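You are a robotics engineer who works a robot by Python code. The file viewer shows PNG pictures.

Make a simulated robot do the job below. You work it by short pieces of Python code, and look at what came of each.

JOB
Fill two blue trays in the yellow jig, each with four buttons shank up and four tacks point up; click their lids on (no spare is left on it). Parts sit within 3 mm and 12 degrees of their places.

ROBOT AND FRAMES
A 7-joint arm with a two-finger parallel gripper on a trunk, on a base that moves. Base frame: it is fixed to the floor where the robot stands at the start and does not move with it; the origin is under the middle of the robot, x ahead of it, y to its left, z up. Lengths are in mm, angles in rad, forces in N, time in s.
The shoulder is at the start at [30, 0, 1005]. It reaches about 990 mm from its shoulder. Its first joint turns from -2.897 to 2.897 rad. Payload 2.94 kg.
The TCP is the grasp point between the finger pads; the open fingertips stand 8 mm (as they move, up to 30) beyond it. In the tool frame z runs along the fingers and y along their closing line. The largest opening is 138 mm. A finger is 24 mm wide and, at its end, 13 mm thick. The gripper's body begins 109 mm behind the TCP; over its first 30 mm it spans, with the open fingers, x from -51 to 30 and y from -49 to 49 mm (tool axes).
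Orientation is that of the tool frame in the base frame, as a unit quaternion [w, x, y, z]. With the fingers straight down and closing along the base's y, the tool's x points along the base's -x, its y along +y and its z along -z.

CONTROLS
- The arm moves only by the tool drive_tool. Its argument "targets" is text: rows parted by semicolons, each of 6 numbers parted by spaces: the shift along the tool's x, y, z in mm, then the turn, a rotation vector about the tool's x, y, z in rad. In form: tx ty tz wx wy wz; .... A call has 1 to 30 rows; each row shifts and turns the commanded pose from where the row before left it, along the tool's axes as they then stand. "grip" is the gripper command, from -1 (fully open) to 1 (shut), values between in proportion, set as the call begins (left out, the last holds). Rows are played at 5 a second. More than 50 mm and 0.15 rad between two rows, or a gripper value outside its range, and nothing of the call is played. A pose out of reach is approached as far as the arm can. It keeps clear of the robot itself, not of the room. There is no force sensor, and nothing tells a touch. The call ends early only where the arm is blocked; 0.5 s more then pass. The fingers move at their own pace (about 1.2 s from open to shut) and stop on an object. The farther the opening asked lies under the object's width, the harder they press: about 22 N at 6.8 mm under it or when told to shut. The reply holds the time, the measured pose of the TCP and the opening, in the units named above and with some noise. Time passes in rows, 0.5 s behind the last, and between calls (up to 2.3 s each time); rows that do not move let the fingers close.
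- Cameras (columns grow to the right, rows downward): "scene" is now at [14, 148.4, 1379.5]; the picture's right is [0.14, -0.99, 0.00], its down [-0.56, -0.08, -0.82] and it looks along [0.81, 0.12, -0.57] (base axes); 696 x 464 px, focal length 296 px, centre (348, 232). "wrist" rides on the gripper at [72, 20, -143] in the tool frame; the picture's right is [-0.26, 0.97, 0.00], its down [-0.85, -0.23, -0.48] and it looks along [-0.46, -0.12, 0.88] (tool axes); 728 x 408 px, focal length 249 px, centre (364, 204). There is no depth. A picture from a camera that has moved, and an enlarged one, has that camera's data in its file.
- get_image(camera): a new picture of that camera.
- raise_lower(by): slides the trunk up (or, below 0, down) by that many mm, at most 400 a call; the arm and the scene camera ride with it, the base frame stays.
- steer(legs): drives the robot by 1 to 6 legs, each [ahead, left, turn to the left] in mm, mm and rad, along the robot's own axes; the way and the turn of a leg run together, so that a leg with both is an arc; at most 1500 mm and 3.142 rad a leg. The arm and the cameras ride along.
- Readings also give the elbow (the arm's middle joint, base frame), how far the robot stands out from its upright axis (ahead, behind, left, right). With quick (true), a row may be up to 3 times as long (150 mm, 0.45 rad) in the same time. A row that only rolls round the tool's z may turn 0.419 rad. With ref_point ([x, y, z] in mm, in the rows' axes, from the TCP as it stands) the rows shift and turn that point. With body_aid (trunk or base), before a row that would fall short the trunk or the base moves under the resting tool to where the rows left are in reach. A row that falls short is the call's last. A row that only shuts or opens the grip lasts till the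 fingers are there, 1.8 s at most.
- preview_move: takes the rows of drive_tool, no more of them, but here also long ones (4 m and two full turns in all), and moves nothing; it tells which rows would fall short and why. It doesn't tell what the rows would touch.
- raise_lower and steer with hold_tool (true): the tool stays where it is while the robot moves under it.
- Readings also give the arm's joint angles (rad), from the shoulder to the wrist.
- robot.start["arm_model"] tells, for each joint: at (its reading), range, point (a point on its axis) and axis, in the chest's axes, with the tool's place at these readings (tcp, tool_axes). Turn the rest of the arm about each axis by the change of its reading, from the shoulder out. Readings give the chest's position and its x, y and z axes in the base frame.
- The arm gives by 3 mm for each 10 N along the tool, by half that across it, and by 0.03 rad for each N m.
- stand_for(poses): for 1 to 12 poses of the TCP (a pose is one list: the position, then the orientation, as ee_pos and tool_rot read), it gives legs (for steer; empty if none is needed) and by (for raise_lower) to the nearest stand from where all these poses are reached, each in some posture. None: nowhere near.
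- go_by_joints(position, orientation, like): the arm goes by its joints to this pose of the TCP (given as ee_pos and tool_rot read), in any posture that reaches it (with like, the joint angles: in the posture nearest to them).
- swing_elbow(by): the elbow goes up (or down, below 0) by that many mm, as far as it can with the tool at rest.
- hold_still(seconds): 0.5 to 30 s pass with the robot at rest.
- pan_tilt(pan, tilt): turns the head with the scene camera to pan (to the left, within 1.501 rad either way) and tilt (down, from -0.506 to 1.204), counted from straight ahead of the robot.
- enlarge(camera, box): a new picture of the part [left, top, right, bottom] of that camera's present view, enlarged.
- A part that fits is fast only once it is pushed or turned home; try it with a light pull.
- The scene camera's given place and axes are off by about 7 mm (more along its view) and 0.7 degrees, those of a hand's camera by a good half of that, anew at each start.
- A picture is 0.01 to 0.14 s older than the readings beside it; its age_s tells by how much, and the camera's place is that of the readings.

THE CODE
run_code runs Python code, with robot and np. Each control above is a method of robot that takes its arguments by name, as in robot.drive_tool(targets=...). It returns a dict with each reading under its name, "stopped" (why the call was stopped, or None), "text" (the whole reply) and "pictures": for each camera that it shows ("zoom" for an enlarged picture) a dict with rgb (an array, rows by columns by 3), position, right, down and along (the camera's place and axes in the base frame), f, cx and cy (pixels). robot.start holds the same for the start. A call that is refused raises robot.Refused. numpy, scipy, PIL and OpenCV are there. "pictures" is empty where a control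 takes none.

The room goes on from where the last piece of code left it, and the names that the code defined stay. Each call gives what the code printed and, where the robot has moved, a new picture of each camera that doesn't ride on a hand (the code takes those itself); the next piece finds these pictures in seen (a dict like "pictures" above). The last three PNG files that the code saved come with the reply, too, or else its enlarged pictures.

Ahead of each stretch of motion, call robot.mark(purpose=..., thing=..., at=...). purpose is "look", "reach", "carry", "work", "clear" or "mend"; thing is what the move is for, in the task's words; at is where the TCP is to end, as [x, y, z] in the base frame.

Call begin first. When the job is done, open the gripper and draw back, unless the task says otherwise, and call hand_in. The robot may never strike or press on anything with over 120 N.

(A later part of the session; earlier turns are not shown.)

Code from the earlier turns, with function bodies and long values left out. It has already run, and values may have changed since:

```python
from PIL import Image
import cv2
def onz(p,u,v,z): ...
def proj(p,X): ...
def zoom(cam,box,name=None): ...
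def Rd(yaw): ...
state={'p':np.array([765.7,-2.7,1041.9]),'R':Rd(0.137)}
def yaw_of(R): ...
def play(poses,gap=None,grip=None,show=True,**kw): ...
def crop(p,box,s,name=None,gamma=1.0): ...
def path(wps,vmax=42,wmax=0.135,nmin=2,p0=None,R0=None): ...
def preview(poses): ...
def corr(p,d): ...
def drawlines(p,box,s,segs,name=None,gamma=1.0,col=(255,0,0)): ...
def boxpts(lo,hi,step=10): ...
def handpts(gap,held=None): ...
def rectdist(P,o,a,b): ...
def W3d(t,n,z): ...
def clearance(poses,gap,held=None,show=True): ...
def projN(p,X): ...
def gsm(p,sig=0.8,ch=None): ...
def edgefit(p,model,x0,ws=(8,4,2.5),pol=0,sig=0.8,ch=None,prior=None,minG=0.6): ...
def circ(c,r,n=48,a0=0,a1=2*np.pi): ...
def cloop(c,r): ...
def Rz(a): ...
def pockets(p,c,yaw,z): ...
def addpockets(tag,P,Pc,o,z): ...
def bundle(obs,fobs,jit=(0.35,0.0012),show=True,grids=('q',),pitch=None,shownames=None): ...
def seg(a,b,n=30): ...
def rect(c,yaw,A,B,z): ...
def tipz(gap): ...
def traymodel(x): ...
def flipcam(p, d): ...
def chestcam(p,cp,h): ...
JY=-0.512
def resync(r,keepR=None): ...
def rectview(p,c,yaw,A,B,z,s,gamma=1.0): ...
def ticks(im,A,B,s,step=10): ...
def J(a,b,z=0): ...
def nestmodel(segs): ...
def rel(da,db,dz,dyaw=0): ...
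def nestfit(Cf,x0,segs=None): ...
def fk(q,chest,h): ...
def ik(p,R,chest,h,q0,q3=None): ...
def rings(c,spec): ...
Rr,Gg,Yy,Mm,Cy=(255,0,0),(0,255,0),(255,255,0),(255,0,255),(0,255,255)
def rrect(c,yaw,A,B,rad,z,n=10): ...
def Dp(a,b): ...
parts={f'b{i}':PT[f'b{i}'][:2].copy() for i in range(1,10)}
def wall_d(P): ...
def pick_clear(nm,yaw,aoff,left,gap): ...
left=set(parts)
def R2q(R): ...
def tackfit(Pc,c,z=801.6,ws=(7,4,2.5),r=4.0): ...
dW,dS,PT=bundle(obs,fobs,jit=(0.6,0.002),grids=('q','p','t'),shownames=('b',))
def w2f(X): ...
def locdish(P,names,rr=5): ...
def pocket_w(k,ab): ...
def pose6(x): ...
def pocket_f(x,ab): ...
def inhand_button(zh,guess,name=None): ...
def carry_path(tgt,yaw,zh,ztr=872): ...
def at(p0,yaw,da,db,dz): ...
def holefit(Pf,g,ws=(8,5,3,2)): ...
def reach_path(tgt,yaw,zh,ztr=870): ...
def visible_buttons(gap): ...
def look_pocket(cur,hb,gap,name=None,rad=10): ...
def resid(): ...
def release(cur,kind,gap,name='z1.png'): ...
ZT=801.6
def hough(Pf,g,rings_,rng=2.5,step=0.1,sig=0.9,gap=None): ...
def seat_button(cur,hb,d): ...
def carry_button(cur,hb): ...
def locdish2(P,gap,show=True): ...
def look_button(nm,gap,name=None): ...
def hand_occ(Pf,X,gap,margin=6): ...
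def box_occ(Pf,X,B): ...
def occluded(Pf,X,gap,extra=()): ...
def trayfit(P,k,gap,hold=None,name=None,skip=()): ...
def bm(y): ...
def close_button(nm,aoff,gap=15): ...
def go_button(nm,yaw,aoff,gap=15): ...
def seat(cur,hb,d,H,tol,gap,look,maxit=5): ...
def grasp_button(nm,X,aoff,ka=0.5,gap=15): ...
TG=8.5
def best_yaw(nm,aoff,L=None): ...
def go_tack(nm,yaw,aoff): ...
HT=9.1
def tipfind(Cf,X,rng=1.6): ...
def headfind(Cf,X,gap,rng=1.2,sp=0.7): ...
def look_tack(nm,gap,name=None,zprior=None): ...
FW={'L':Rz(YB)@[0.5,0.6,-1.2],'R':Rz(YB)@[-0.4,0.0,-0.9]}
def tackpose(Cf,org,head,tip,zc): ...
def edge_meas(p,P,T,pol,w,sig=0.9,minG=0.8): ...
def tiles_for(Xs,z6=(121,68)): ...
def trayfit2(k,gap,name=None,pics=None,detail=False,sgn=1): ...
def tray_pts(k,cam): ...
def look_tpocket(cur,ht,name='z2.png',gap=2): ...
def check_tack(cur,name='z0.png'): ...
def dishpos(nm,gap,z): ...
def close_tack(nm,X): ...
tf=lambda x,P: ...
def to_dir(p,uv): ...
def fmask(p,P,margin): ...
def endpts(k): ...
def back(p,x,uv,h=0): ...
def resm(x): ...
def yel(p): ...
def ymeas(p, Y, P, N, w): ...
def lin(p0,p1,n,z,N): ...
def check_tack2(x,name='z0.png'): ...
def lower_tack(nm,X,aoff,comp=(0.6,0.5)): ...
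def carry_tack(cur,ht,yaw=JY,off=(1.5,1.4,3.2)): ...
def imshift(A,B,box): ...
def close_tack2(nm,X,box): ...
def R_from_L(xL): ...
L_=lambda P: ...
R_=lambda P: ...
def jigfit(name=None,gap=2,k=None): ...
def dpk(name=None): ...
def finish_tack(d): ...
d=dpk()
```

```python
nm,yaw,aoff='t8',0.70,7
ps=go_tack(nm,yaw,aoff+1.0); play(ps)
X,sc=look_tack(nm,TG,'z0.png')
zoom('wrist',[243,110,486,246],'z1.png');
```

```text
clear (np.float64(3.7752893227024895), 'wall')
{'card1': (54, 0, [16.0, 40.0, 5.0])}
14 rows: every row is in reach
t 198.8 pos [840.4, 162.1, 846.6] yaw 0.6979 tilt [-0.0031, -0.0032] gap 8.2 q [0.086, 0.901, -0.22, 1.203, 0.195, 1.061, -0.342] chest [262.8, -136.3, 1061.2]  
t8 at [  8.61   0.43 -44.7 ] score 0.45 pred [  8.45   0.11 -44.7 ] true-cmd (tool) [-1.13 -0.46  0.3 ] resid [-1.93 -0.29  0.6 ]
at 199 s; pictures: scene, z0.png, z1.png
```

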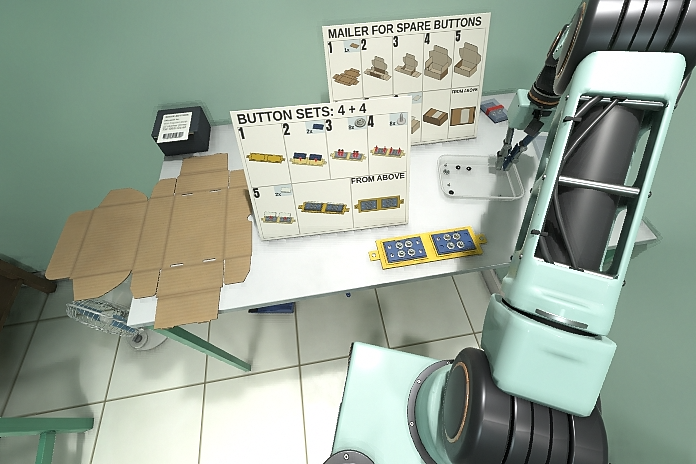

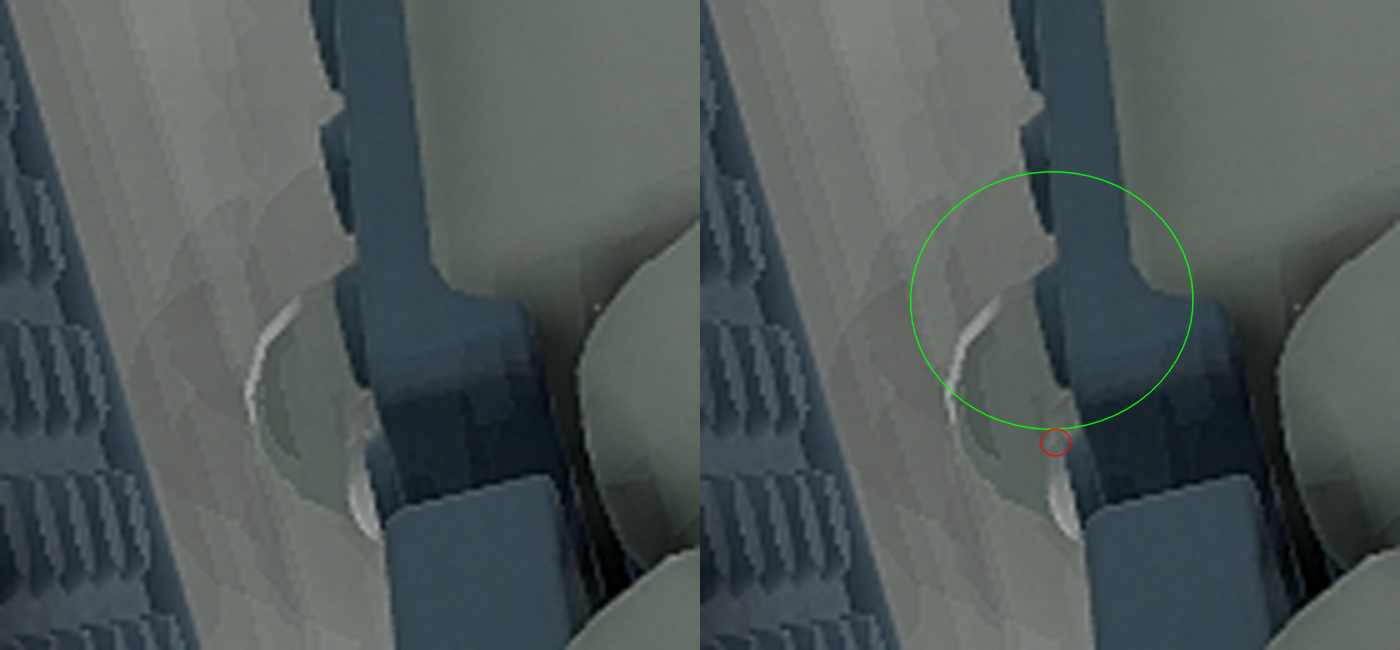

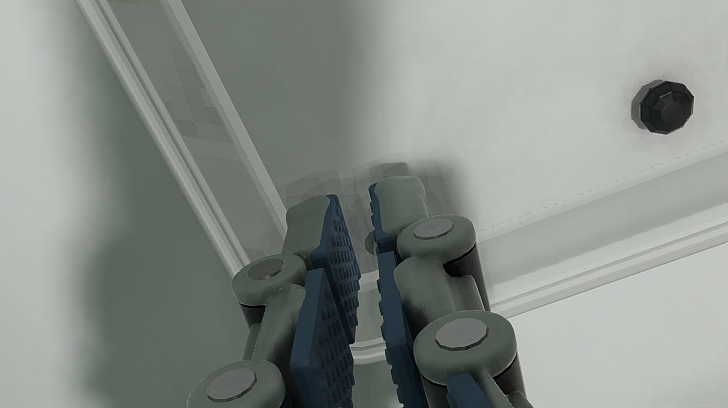

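```python
zz=ZT-state['p'][2]-0.6*resid()[2]+0.8; print(zz)
C=zoom('wrist',[304,140,425,208]); Cf=flipcam(C,dW)
uv=proj(Cf,X)+[7,20]; X0=onz(Cf,uv[0],uv[1],zz); X,sc=headfind(Cf,X0,TG,1.2); print(X,sc)
uv=proj(Cf,X).astype(int); box=[uv[0]-70,uv[1]-70,uv[0]+70,uv[1]+60]
Image.fromarray(np.hstack([crop(Cf,box,5,None,0.8),drawlines(Cf,box,5,rings(X,[(3.95,X[2],Gg),(0.4,X[2]+HT,Rr)]),gamma=0.8)])).save('z0.png')
W=flipcam(zoom('wrist',[273,130,455,232]),dW)
a=crop(W,[0,0,728,408],2,None,0.8).copy()
for zf,col in((zz-0.7,(255,0,0)),):
    for aa in range(-30,31,10):
        for bb in range(-40,51,10):
            u,v=proj(W,np.array([aa,bb,zf])); cv2.circle(a,(int(2*u),int(2*v)),3 if (aa or bb) else 6,col,-1)
Image.fromarray(a).save('z1.png')
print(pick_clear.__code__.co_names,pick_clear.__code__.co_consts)
```

```text
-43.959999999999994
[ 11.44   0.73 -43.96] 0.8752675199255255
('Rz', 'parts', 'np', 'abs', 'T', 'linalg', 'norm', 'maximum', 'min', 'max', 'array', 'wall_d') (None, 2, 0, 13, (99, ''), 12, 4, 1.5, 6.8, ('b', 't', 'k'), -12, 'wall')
at 199 s; pictures: z0.png, z1.png
```

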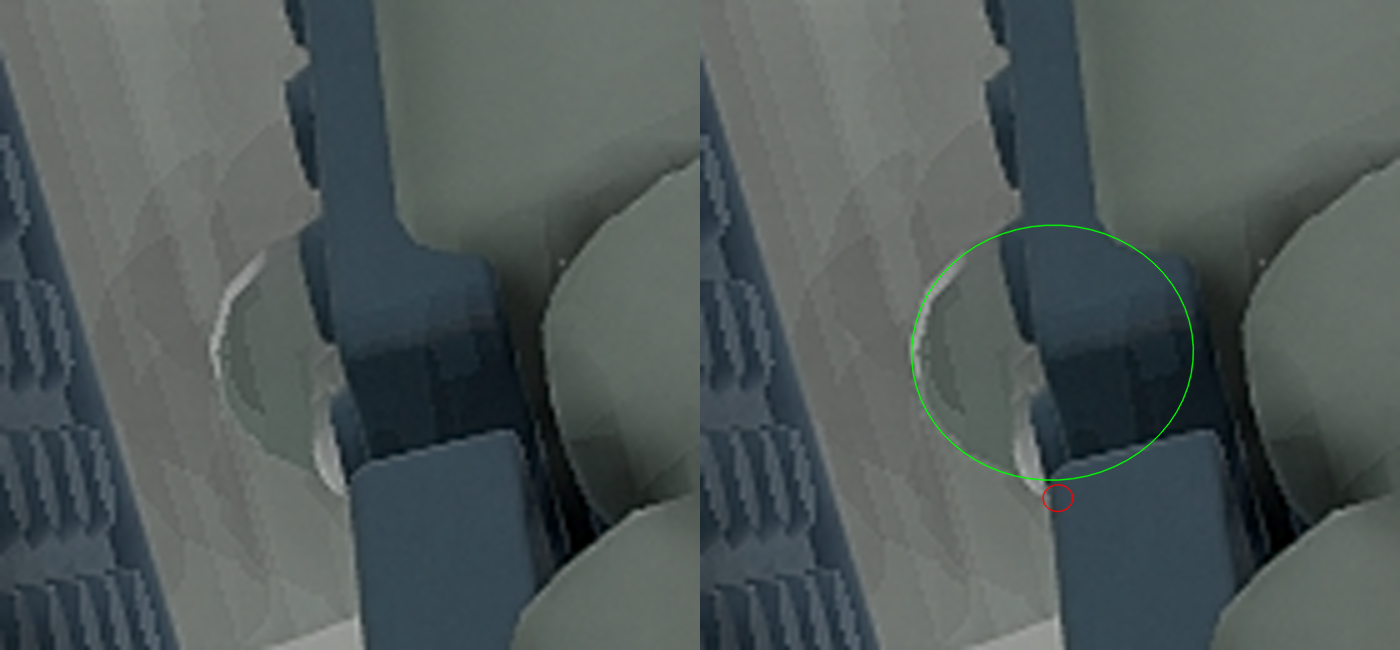

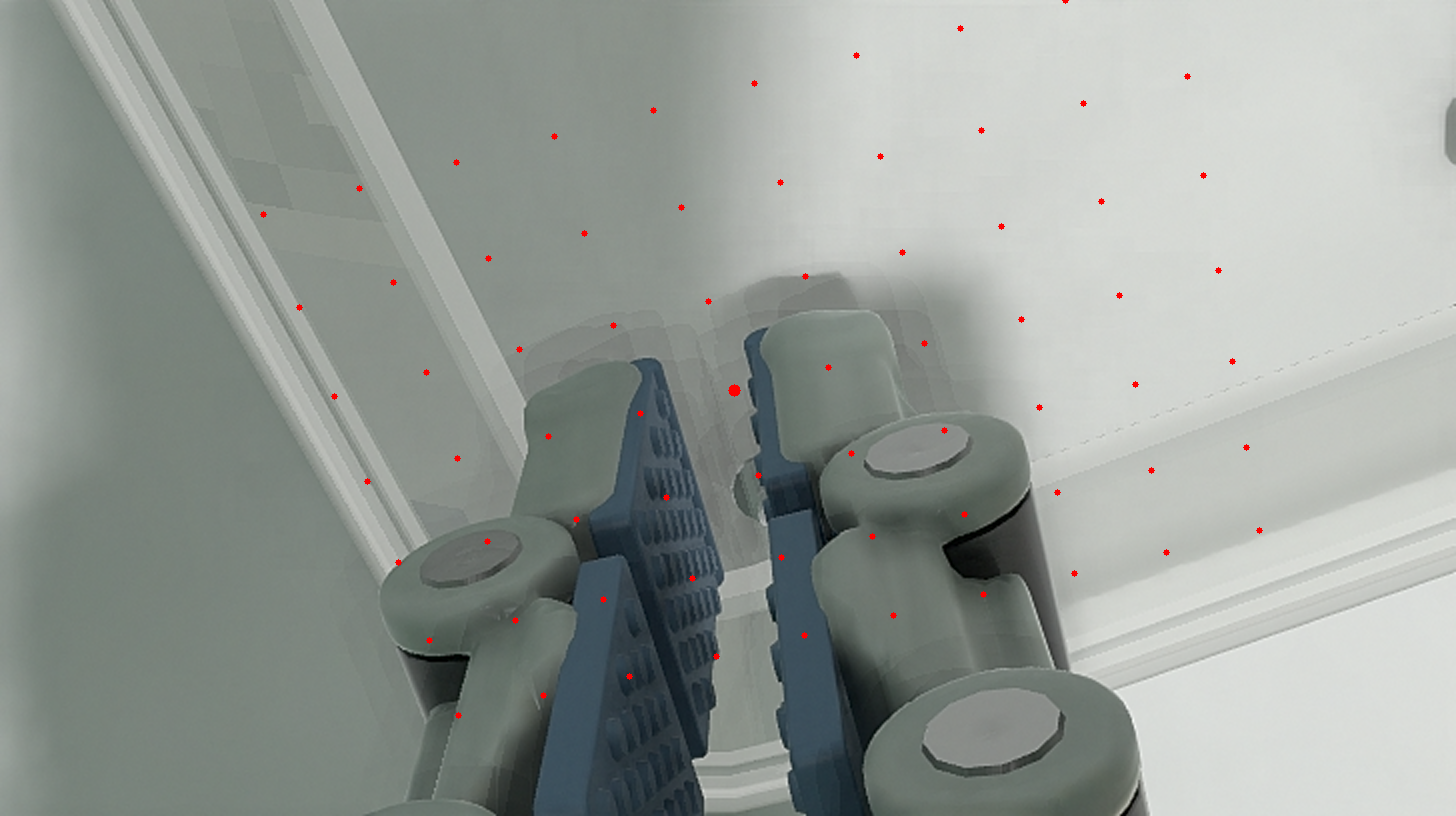

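```python
zf=zz-0.7; zr=zz+21.4
B=lambda pts,z:np.round(np.array([onz(W,u/2,v/2,z)[:2] for u,v in pts]),1).tolist()
print('left floor edge',B([(322,0),(420,198),(522,400)],zf))
print('left chamfer top',B([(272,0),(400,245),(518,475)],zf+2.5))
print('left rim inner',B([(131,0),(280,268),(428,533)],zr),'outer',B([(50,0),(220,300),(385,585)],zr))
print('far floor edge',B([(1456,305),(1250,380),(1040,455),(765,562),(722,570)],zf))
print('far chamfer top',B([(1456,335),(1250,410),(1035,488),(768,605),(722,612)],zf+2.5))
print('far rim inner',B([(1456,470),(1250,543),(1065,608),(780,742),(710,752)],zr),'outer',B([(1456,568),(1115,688)],zr))
y=yaw_of(state['R']); tp=np.r_[parts['t8'],0]-Rz(y)@np.r_[X[:2],0]
for a_ in range(0,26,3): print(a_,[round(float(wall_d((tp+Rz(y)@[a_,b_,0])[:2])),1) for b_ in range(-24,19,3)])
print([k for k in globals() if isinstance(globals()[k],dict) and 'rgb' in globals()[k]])
```

```text
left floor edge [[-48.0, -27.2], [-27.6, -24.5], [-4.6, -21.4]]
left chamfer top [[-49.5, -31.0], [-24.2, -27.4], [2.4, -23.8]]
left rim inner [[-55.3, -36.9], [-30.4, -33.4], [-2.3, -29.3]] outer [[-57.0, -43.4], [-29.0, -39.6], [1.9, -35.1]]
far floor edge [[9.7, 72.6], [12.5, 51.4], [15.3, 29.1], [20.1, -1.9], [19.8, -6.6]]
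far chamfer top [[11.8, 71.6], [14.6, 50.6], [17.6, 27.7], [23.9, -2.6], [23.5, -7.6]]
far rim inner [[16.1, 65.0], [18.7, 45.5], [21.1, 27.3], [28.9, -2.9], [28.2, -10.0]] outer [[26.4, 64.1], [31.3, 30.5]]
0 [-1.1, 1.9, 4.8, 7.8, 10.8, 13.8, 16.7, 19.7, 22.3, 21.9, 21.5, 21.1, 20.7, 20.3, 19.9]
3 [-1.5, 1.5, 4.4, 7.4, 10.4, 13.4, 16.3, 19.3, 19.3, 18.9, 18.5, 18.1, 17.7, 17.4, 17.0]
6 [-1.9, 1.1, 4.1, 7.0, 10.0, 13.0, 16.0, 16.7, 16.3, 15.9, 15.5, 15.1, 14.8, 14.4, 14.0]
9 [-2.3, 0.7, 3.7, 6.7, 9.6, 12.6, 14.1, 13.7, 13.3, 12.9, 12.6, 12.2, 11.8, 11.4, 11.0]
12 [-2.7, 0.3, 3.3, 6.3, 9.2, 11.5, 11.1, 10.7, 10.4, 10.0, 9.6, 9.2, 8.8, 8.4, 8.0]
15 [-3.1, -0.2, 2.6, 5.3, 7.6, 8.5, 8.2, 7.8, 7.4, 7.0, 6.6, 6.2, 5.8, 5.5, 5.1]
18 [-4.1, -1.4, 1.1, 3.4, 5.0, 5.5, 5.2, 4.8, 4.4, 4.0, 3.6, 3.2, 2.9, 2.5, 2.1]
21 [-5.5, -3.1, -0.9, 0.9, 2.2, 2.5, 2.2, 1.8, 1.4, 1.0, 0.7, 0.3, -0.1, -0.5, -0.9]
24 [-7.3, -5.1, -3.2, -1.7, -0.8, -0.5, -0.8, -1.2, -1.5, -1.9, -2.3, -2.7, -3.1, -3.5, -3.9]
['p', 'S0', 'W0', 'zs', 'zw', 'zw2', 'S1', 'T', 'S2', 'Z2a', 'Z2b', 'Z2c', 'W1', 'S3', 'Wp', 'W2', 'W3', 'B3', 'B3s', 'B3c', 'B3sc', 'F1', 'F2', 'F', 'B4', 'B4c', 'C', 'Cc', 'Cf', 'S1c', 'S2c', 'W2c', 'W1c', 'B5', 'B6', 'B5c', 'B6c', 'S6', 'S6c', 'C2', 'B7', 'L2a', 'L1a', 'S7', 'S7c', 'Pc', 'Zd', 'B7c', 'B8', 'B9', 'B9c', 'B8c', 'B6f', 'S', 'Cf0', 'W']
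at 199 s; pictures: none, as the robot has not moved
```

```python
dz=X[2]+32.2; da=3.7; db=1.0
play([rel(da*0.9,db,dz*0.4),rel(da,db,dz*0.85),rel(da,db,dz)])
def refit(X0,rng=2.0,name='z0.png',z=None):
    zz=ZT-state['p'][2]-0.6*resid()[2]+0.8 if z is None else z
    C=zoom('wrist',[304,140,425,208]); Cf=flipcam(C,dW)
    X,sc=headfind(Cf,np.r_[X0[:2],zz],TG,rng); print(X,sc,'resid',resid())
    uv=proj(Cf,X).astype(int); box=[uv[0]-70,uv[1]-70,uv[0]+70,uv[1]+60]
    Image.fromarray(np.hstack([crop(Cf,box,5,None,0.8),drawlines(Cf,box,5,rings(X,[(3.95,X[2],Gg),(0.4,X[2]+HT,Rr)]),gamma=0.8)])).save(name)
    return X,sc
X,sc=refit([7.8,-0.2]); zoom('wrist',[273,130,455,232],'z1.png');
```

```text
t 199.7 pos [844.6, 167.2, 831.4] yaw 0.6960 tilt [-0.0019, -0.0007] gap 8.2 q [0.086, 0.932, -0.216, 1.178, 0.197, 1.054, -0.337] chest [262.8, -136.3, 1061.2]  
[  7.08  -0.96 -30.14] 0.5770780803753573 resid [ 0.87 -0.09 -2.84]
at 200 s; pictures: scene, z0.png, z1.png
```

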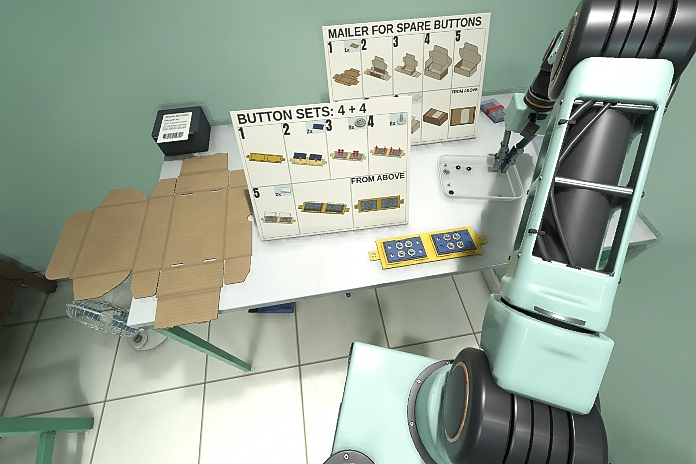

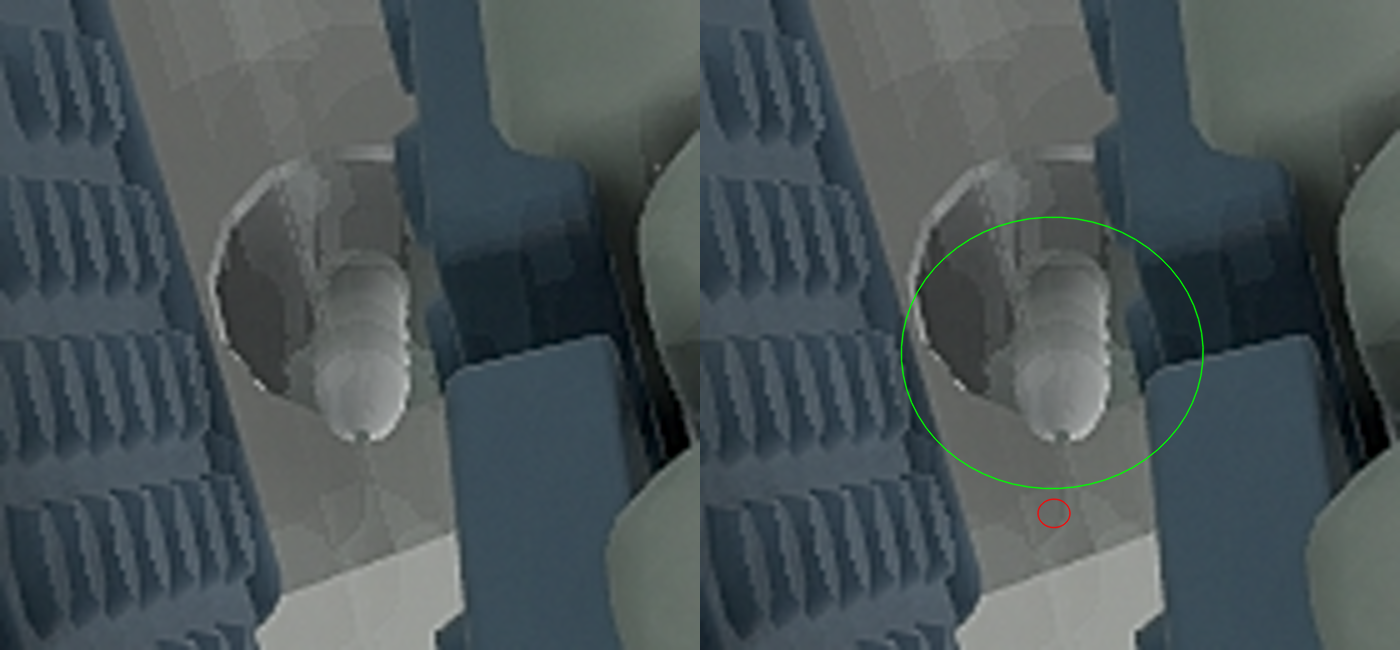

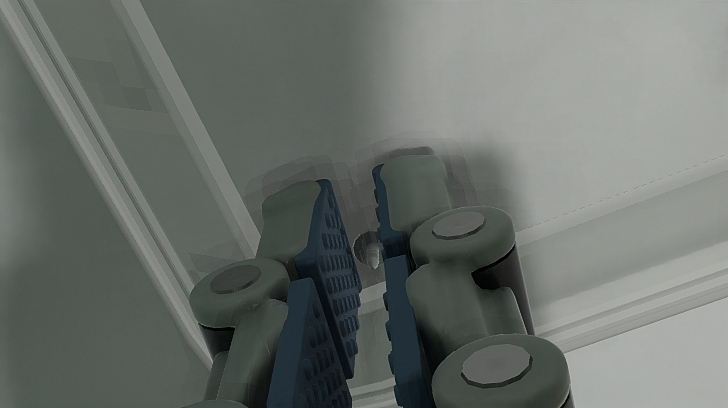

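```python
W2_=flipcam(zoom('wrist',[273,130,455,232]),dW)
C=zoom('wrist',[304,140,425,208]); Cf=flipcam(C,dW)
uv=proj(Cf,X)+[2,-14]; X,sc=headfind(Cf,onz(Cf,*uv,-30),TG,1.0); print(X,sc)
# wall lines give the scale: left floor edge and far floor edge, hover view W against this view
def linepts(p,pts,z,N,w=6):
    P=np.array([onz(p,u,v,z) for u,v in pts]); P=np.linspace(P[0],P[1],30); T=np.tile((P[-1]-P[0])/np.linalg.norm(P[-1]-P[0]),(30,1))
    return P,T
Image.fromarray(np.vstack([crop(W,[0,0,728,408],1,None,0.8),crop(W2_,[0,0,728,408],1,None,0.8)])).save('z1.png')
uv=proj(Cf,X).astype(int); box=[uv[0]-70,uv[1]-70,uv[0]+70,uv[1]+60]
Image.fromarray(np.hstack([crop(Cf,box,5,None,0.8),drawlines(Cf,box,5,rings(X,[(3.95,X[2],Gg),(0.4,X[2]+HT,Rr)]),gamma=0.8)])).save('z0.png')
y=yaw_of(state['R']); tp=np.r_[parts['t8'],ZT]-Rz(y)@X
ims=[]; LM={}
for n_ in['t9','t2','t1']:
    P=Rz(-y)@(np.r_[parts[n_],ZT]-tp); full=flipcam(robot.get_image(camera='wrist')['pictures']['wrist'],dW); u,v=proj(full,P)
    u=int(np.clip(u,61,666)); v=int(np.clip(v,35,373)); Z=flipcam(zoom('wrist',[u-60,v-34,u+61,v+34]),dW)
    Xh,s_=headfind(Z,P,TG,2.5); LM[n_]=Xh; print(n_,P,Xh,s_,'dist map %.2f meas %.2f'%(np.linalg.norm(P-X),np.linalg.norm(Xh-X)))
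    uv=proj(Z,Xh).astype(int); box=[uv[0]-60,uv[1]-60,uv[0]+60,uv[1]+60]
    ims.append(drawlines(Z,box,4,rings(Xh,[(3.95,Xh[2],Gg),(0.4,Xh[2]+HT,Rr)]),gamma=0.8))
Image.fromarray(np.hstack(ims)).save('z2.png')
```

```text
[  5.2   -0.22 -30.  ] 0.8776244503703492
t9 [-96.36   5.15 -30.  ] [-96.3    4.49 -30.  ] 0.601674348136183 dist map 101.70 meas 101.61
t2 [-81.11 132.41 -30.  ] [-81.61 132.03 -30.  ] 0.9391638605200147 dist map 158.24 meas 158.19
Traceback (most recent call last):
  File "code146", line 18, in <module>
    ims.append(drawlines(Z,box,4,rings(Xh,[(3.95,Xh[2],Gg),(0.4,Xh[2]+HT,Rr)]),gamma=0.8))
               ~~~~~~~~~^^^^^^^^^^^^^^^^^^^^^^^^^^^^^^^^^^^^^^^^^^^^^^^^^^^^^^^^^^^^^^^^^
  File "code26", line 2, in drawlines
    a=crop(p,box,s,None,gamma).copy()
      ~~~~^^^^^^^^^^^^^^^^^^^^
  File "code18", line 4, in crop
    a=np.clip(cv2.resize(a,None,fx=s,fy=s,interpolation=cv2.INTER_CUBIC),0,255).astype(np.uint8)
              ~~~~~~~~~~^^^^^^^^^^^^^^^^^^^^^^^^^^^^^^^^^^^^^^^^^^^^^^^^
cv2.error: OpenCV(4.12.0) /io/opencv/modules/imgproc/src/resize.cpp:4208: error: (-215:Assertion failed) !ssize.empty() in function 'resize'
at 200 s; pictures: z1.png, z0.png
```

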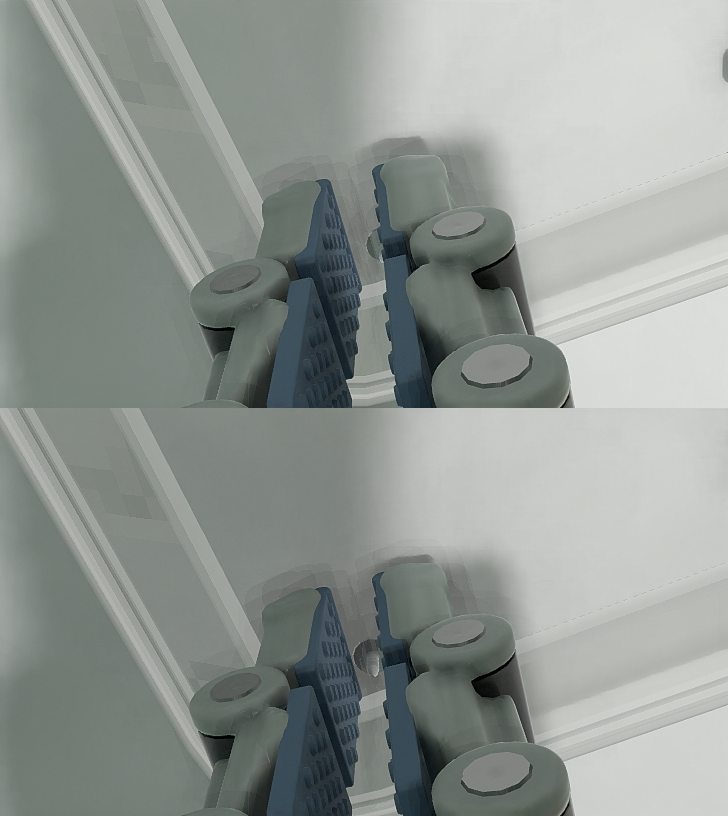

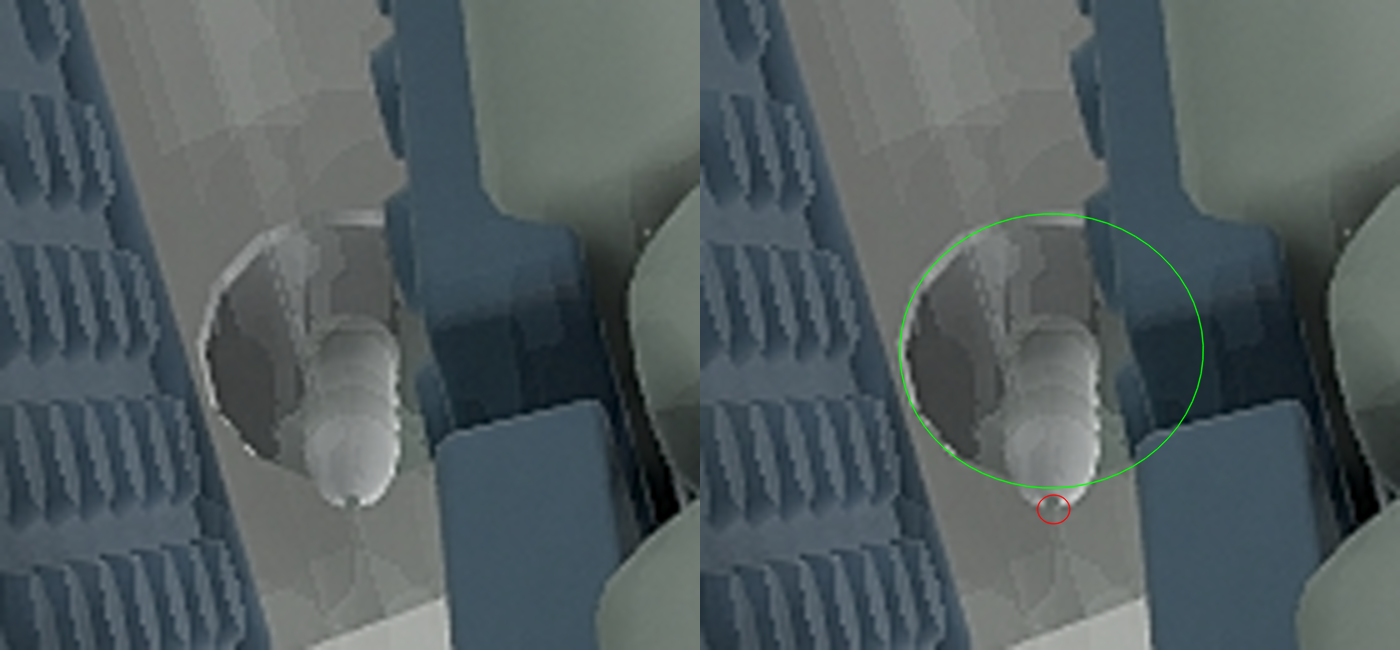

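```python
full=flipcam(robot.get_image(camera='wrist')['pictures']['wrist'],dW); u,v=proj(full,LM['t9']).astype(int); bx=[int(u-60),int(max(v-34,0)),int(u+61),int(max(v-34,0)+68)]
A=zoom('wrist',bx); play([rel(0,0,0)],grip=1); B_=zoom('wrist',bx)
Af=flipcam(A,dW); c=proj(Af,LM['t9']).astype(int)
try:
    s=imshift(A,B_,[c[0]-70,max(c[1]-70,0),c[0]+70,c[1]+70]); sh=onz(Af,*(c+s),X[2])-onz(Af,*c,X[2])
except Exception as e: print(e); sh=np.zeros(3)
print('shift',sh); left.discard(nm); ht=np.array([X[0]+0.5*np.clip(sh[0],-1,1),-0.2,X[2]])
cur=('R',(-33,-11))
def carry_tack(cur,ht,yaw=JY,off=(0,0,3.4),settle=1):
    tgt=pocket_w(*cur)-Rz(yaw)@np.r_[ht[:2],0]-FW[cur[0]]; tgt[2]=tgt[2]-ht[2]+0.7
    O=lambda a,b,z:tgt+Rz(yaw)@np.array([a,b,z],float)
    p0=state['p']; y0=yaw_of(state['R']); dd=tgt[:2]-p0[:2]; u=dd/np.linalg.norm(dd); ztr=872
    wps=[(np.r_[p0[:2]+0.3*u,p0[2]+20],Rd(y0)),(np.r_[p0[:2]+16*u,ztr-4],Rd(y0+0.03*(yaw-y0)))]
    wps.append((np.r_[p0[:2]+dd/2,ztr+4],Rd(y0+0.55*(yaw-y0))))
    wps+=[(O(off[0],off[1],off[2]+19)-np.r_[9*u,0],Rd(yaw)),(O(off[0],off[1],off[2]+8),Rd(yaw))]
    ps=path(wps,vmax=42)+[(O(off[0],off[1],off[2]+3.5),Rd(yaw)),(O(off[0],off[1],off[2]+1),Rd(yaw)),(O(*off),Rd(yaw))]
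    cl=clearance(ps,2); t=preview(ps)
    assert 'every row' in t and min([v[0] for v in cl.values()]+[99])>15
    robot.mark(purpose='carry',thing='tack to the %s tray'%{'L':'left','R':'right'}[cur[0]],at=[float(v) for v in tgt])
    play(ps)
if 0.6<state['r']['finger_gap']<2.5:
    carry_tack(cur,ht,yaw=-0.515,off=(0,0.8,3.6)); d=dpk('z0.png')
```

```text
t 200.5 pos [844.7, 167.3, 831.4] yaw 0.6960 tilt [-0.0019, -0.0007] gap 1.6 q [0.086, 0.932, -0.216, 1.178, 0.197, 1.054, -0.337] chest [262.8, -136.3, 1061.2]  
shift [-0.16 -0.01  0.  ]
{'card1': (64, 14, [16.0, 34.0, 3.0])}
15 rows: every row is in reach
t 203.8 pos [531.8, 102.1, 847.1] yaw -0.5157 tilt [-0.0005, -0.0019] gap 1.6 q [-0.557, 0.29, -0.539, 2.358, 0.278, 0.553, 0.99] chest [262.8, -136.3, 1061.9]  
jig [ 37.32  10.65 -33.71] -0.0077 n 239 med 0.13 prior [ 37.    10.24 -33.95]
pocket - part [-0.88  0.1  -3.71] above rim 3.01 resid [ 1.77 -1.32 -0.1 ]
at 204 s; pictures: scene, z0.png
```

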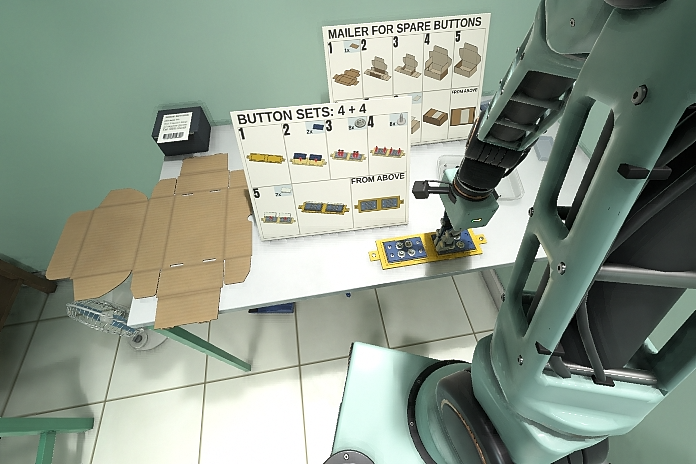

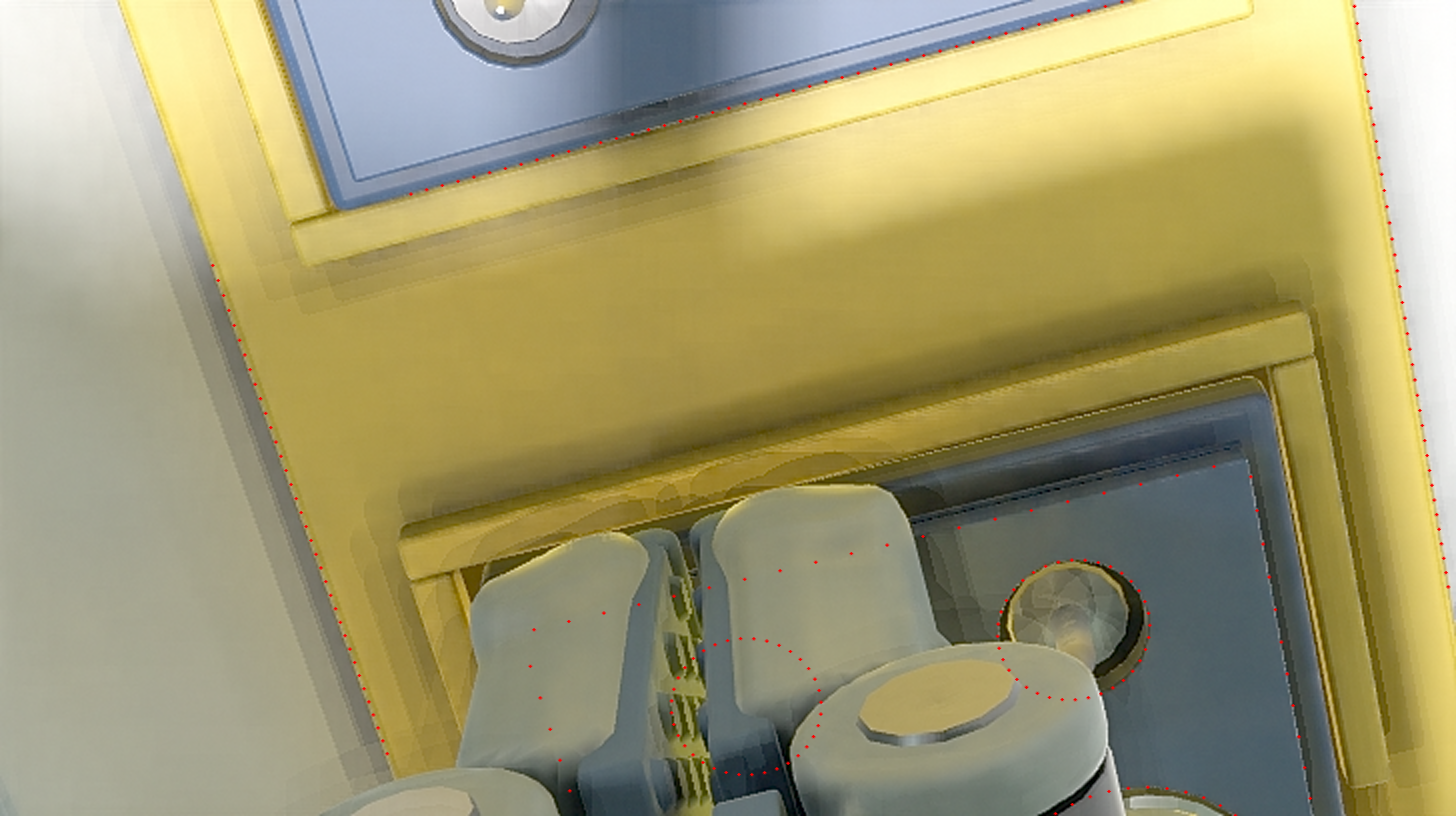

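```python
play([rel(-0.45,0,-1.6),rel(-0.5,0,-2.4)]); d=dpk()
```

```text
t 204.5 pos [531.2, 103.2, 844.7] yaw -0.5157 tilt [-0.0005, -0.0019] gap 1.6 q [-0.555, 0.293, -0.536, 2.358, 0.281, 0.548, 0.988] chest [262.8, -136.3, 1061.9]  
jig [ 37.8   10.58 -32.27] -0.0077 n 236 med 0.12 prior [ 37.78   9.91 -31.55]
pocket - part [-0.41  0.03 -2.27] above rim 1.57 resid [ 1.21 -0.66 -0.1 ]
at 205 s; pictures: scene, 745_zoom.png, 746_zoom.png
```

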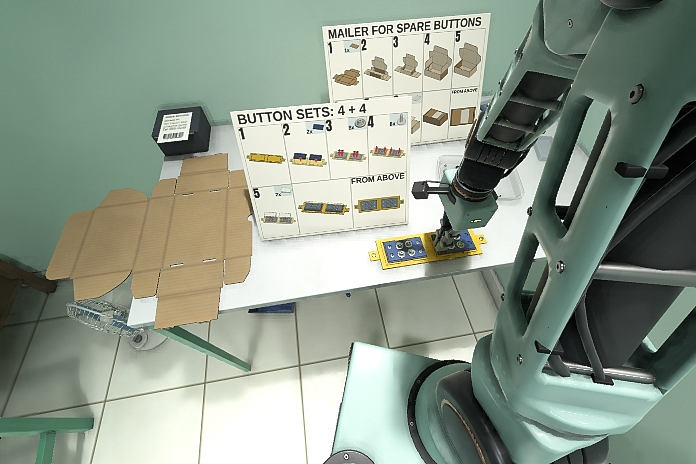

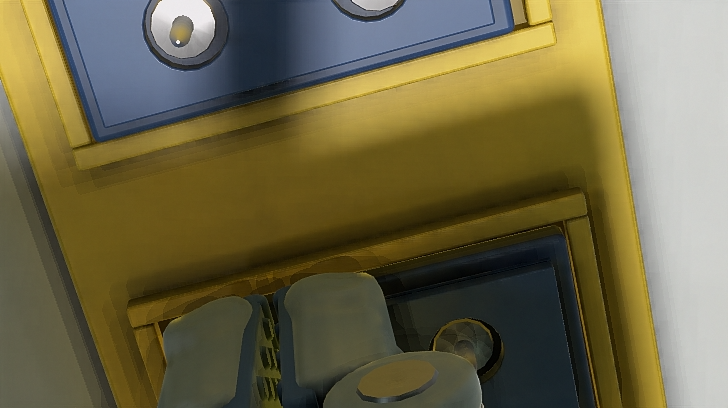

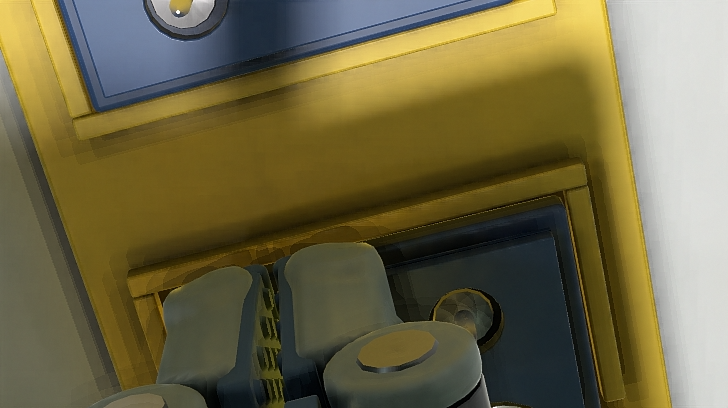

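```python
play([rel(-0.25,0,-1.8)]); d=dpk(); finish_tack(d)
```

```text
t 205.1 pos [530.6, 103.5, 842.3] yaw -0.5157 tilt [-0.003, -0.0034] gap 1.6 q [-0.55, 0.3, -0.531, 2.36, 0.29, 0.541, 0.981] chest [262.8, -136.2, 1061.9]  
jig [ 37.79  10.36 -29.7 ] -0.0071 n 231 med 0.12 prior [ 38.24   9.93 -29.45]
pocket - part [-0.41 -0.21  0.3 ] above rim -1.00 resid [ 0.79 -0.69 -0.7 ]
t 205.8 pos [530.6, 103.5, 842.4] yaw -0.5157 tilt [-0.0005, -0.0019] gap 7.7 q [-0.55, 0.3, -0.531, 2.36, 0.29, 0.541, 0.981] chest [262.8, -136.3, 1061.9]  
jig [ 37.8   10.39 -29.78] -0.007 n 229 med 0.11 prior [ 38.24   9.93 -29.5 ]
tack - pocket [ 0.24  0.52 -1.3 ] score 0.96
at 206 s; pictures: scene, z0.png
```

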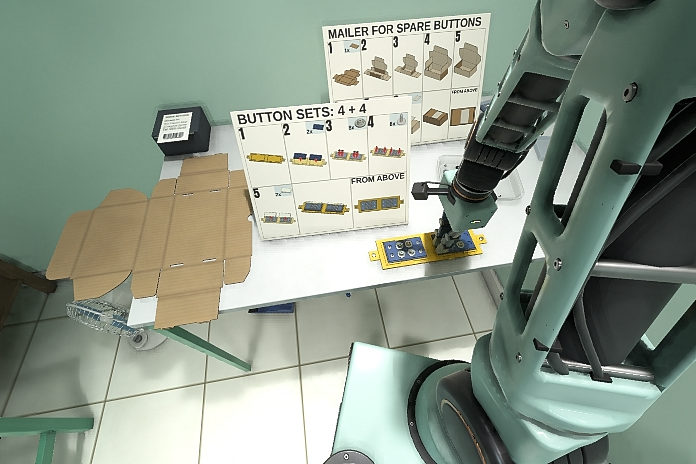

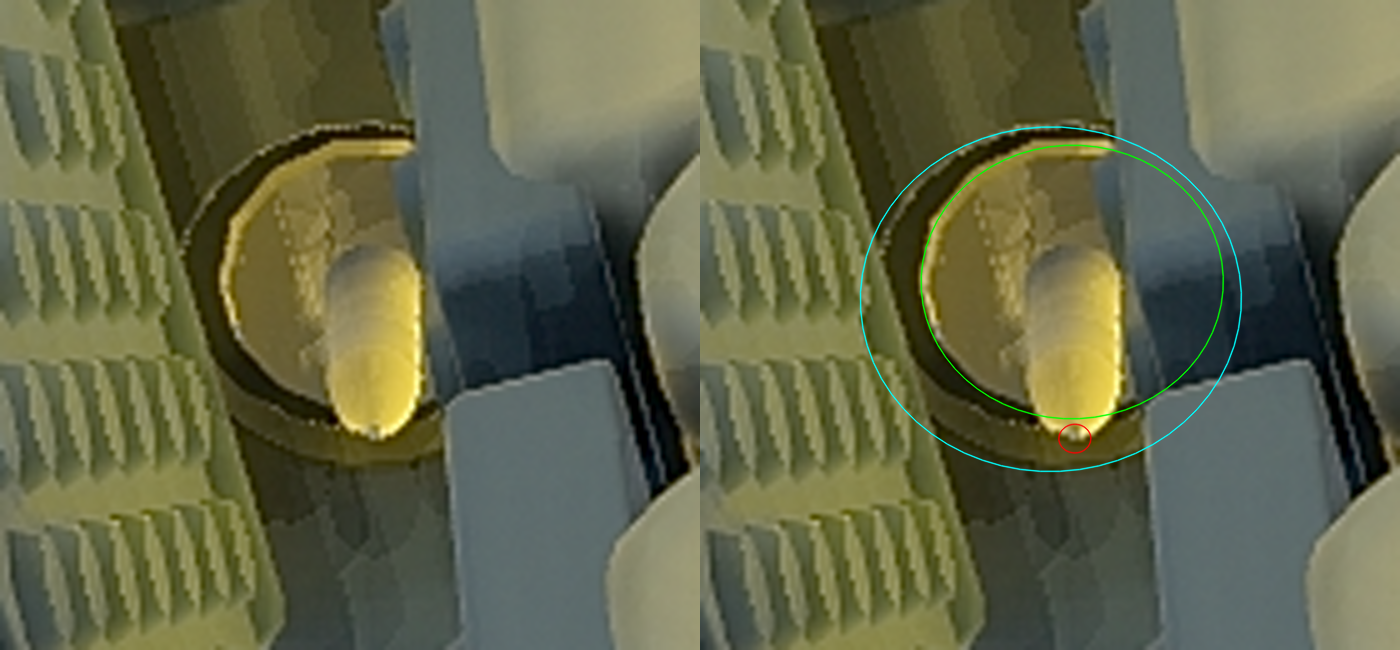

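```python
nm,yaw,aoff='t9',0.82,-7.5
ps=go_tack(nm,yaw,aoff-0.7); play(ps)
X,sc=refit([aoff-0.7,-0.2],3.0); zoom('wrist',[273,110,455,212],'z1.png');
```

```text
clear (np.float64(4.195969628864191), 'wall')
{'card1': (65, 0, [16.0, 40.0, 5.0])}
15 rows: every row is in reach
t 209.2 pos [770.6, 112.2, 845.7] yaw 0.8163 tilt [-0.0018, -0.0008] gap 7.7 q [0.056, 0.686, -0.246, 1.614, 0.204, 0.869, -0.522] chest [263.3, -137.3, 1060.8]  
[ -6.44  -1.08 -43.42] 0.6752073254372899 resid [-1.98  0.41 -0.3 ]
at 209 s; pictures: scene, z0.png, z1.png
```

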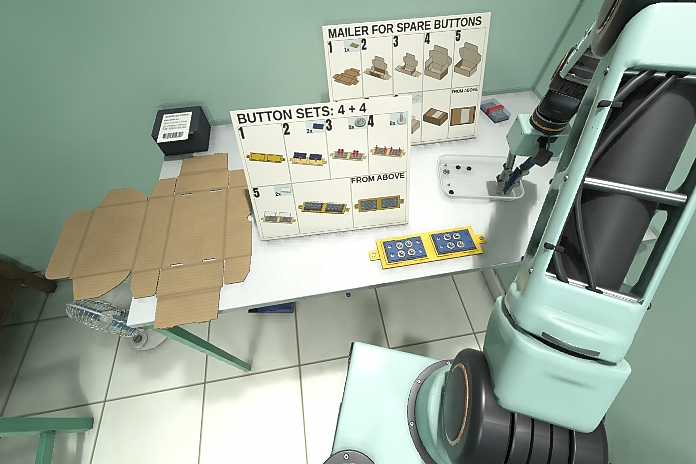

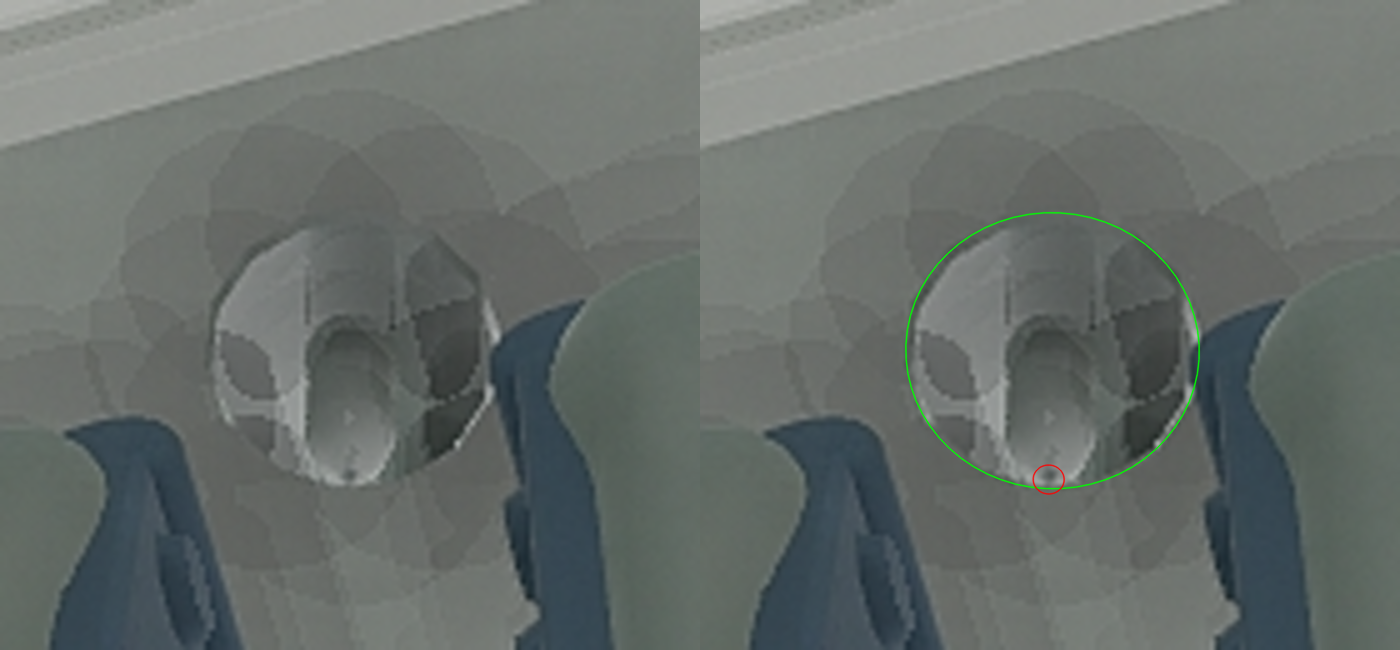

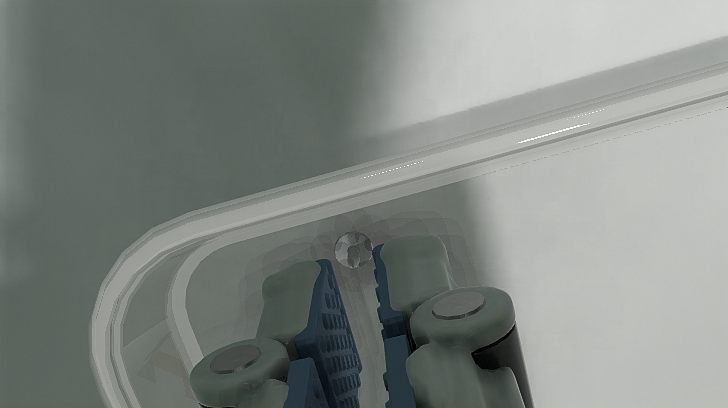

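```python
dz=X[2]+32.8; da=0.2; db=-0.7
play([rel(da,db,dz*0.4),rel(da,db,dz*0.85),rel(da,db,dz)])
X,sc=refit([-7.2,-0.3],3.0)
```

```text
t 210.2 pos [771.8, 111.7, 834.3] yaw 0.8163 tilt [-0.0018, -0.0008] gap 7.7 q [0.061, 0.702, -0.241, 1.62, 0.208, 0.846, -0.527] chest [263.4, -137.3, 1060.8]  
[ -6.16   0.1  -32.33] 0.7476986048612572 resid [-1.73 -0.11 -1.08]
at 210 s; pictures: scene, z0.png
```

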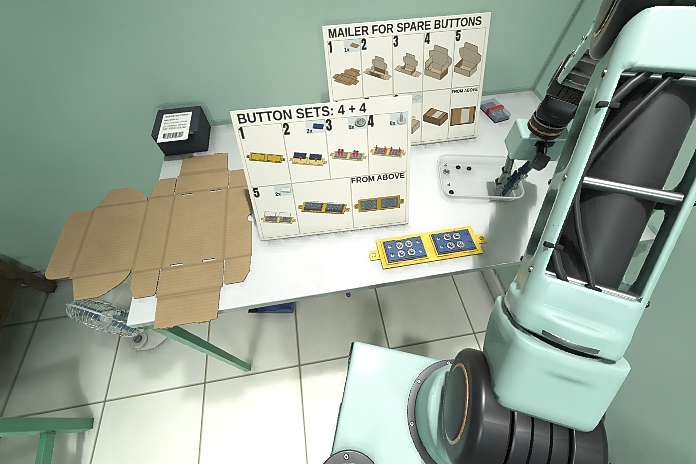

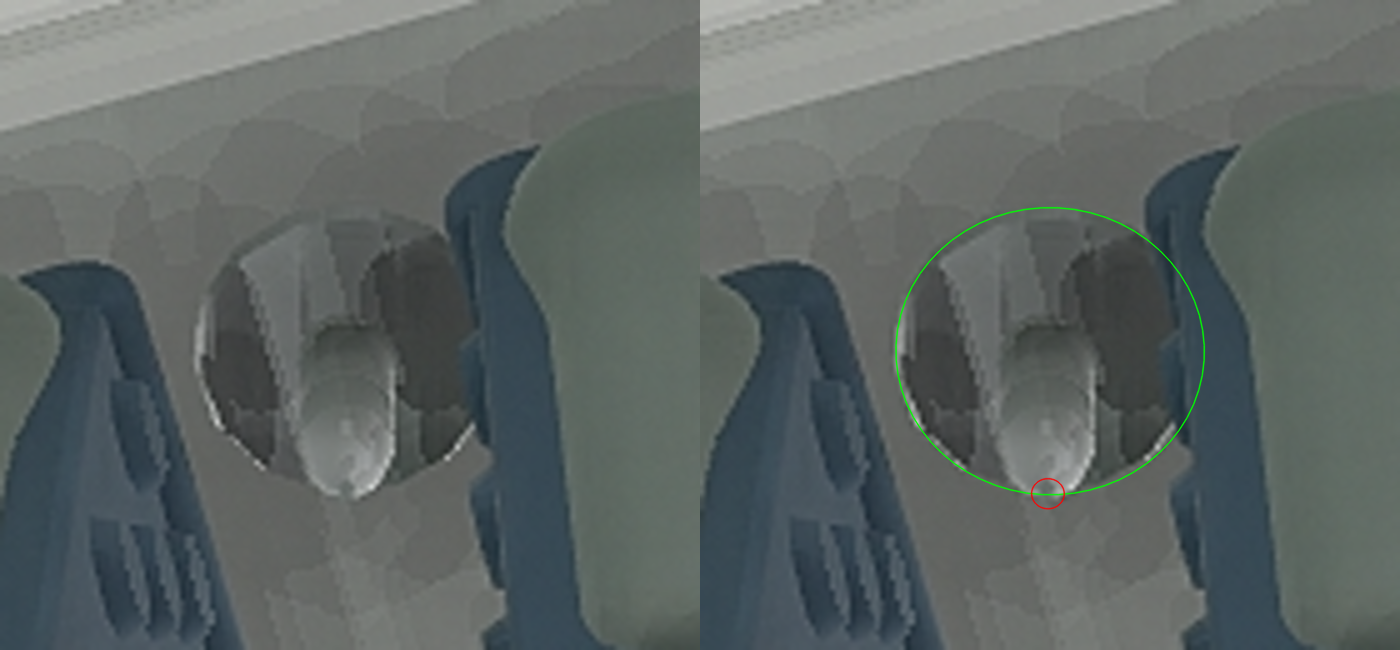

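```python
W9=robot.get_image(camera='wrist')['pictures']['wrist']; Image.fromarray(crop(W9,[0,0,728,408],2,None,0.8)).save('z1.png')
W9z={}
for nm_,P in(('l2',[893,-78,810]),('l1',[1020,120,810])):
    u,v=proj(corr(W9,dW),np.array(P,float)); print(nm_,u,v)
    if 0<u<728 and 0<v<408:
        u=int(np.clip(u,91,636)); v=int(np.clip(v,52,356)); W9z[nm_]=zoom('wrist',[u-91,v-51,u+91,v+51])
ht,sh=close_tack2(nm,X,[130,215,270,340])
cur=('R',(33,11))
if 0.6<state['r']['finger_gap']<2.5:
    carry_tack(cur,ht,yaw=-0.515,off=(0,0.6,3.4)); d=dpk('z0.png')
```

```text
l2 71.97175395331226 192.6935340488781
l1 259.0637712299243 356.6130191867489
t 211.0 pos [771.8, 111.8, 834.2] yaw 0.8163 tilt [-0.0018, -0.0008] gap 1.1 q [0.061, 0.702, -0.241, 1.62, 0.208, 0.846, -0.527] chest [263.4, -137.3, 1060.8]  
shift while closing [-0.08 -0.08  0.  ]
{}
16 rows: every row is in reach
t 214.4 pos [608.5, 84.0, 849.2] yaw -0.5137 tilt [-0.003, -0.0034] gap 1.1 q [-0.398, 0.403, -0.581, 2.189, 0.363, 0.648, 0.749] chest [262.9, -137.1, 1062.1]  
tray [-38.87 -11.66 -36.23] -0.0117 inl 525 of 783 med 0.52
pocket - part [ 0.45 -0.85 -3.9 ] above rim 3.20 resid [ 0.02 -0.83 -0.13]
at 214 s; pictures: scene, z1.png, z0.png
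```

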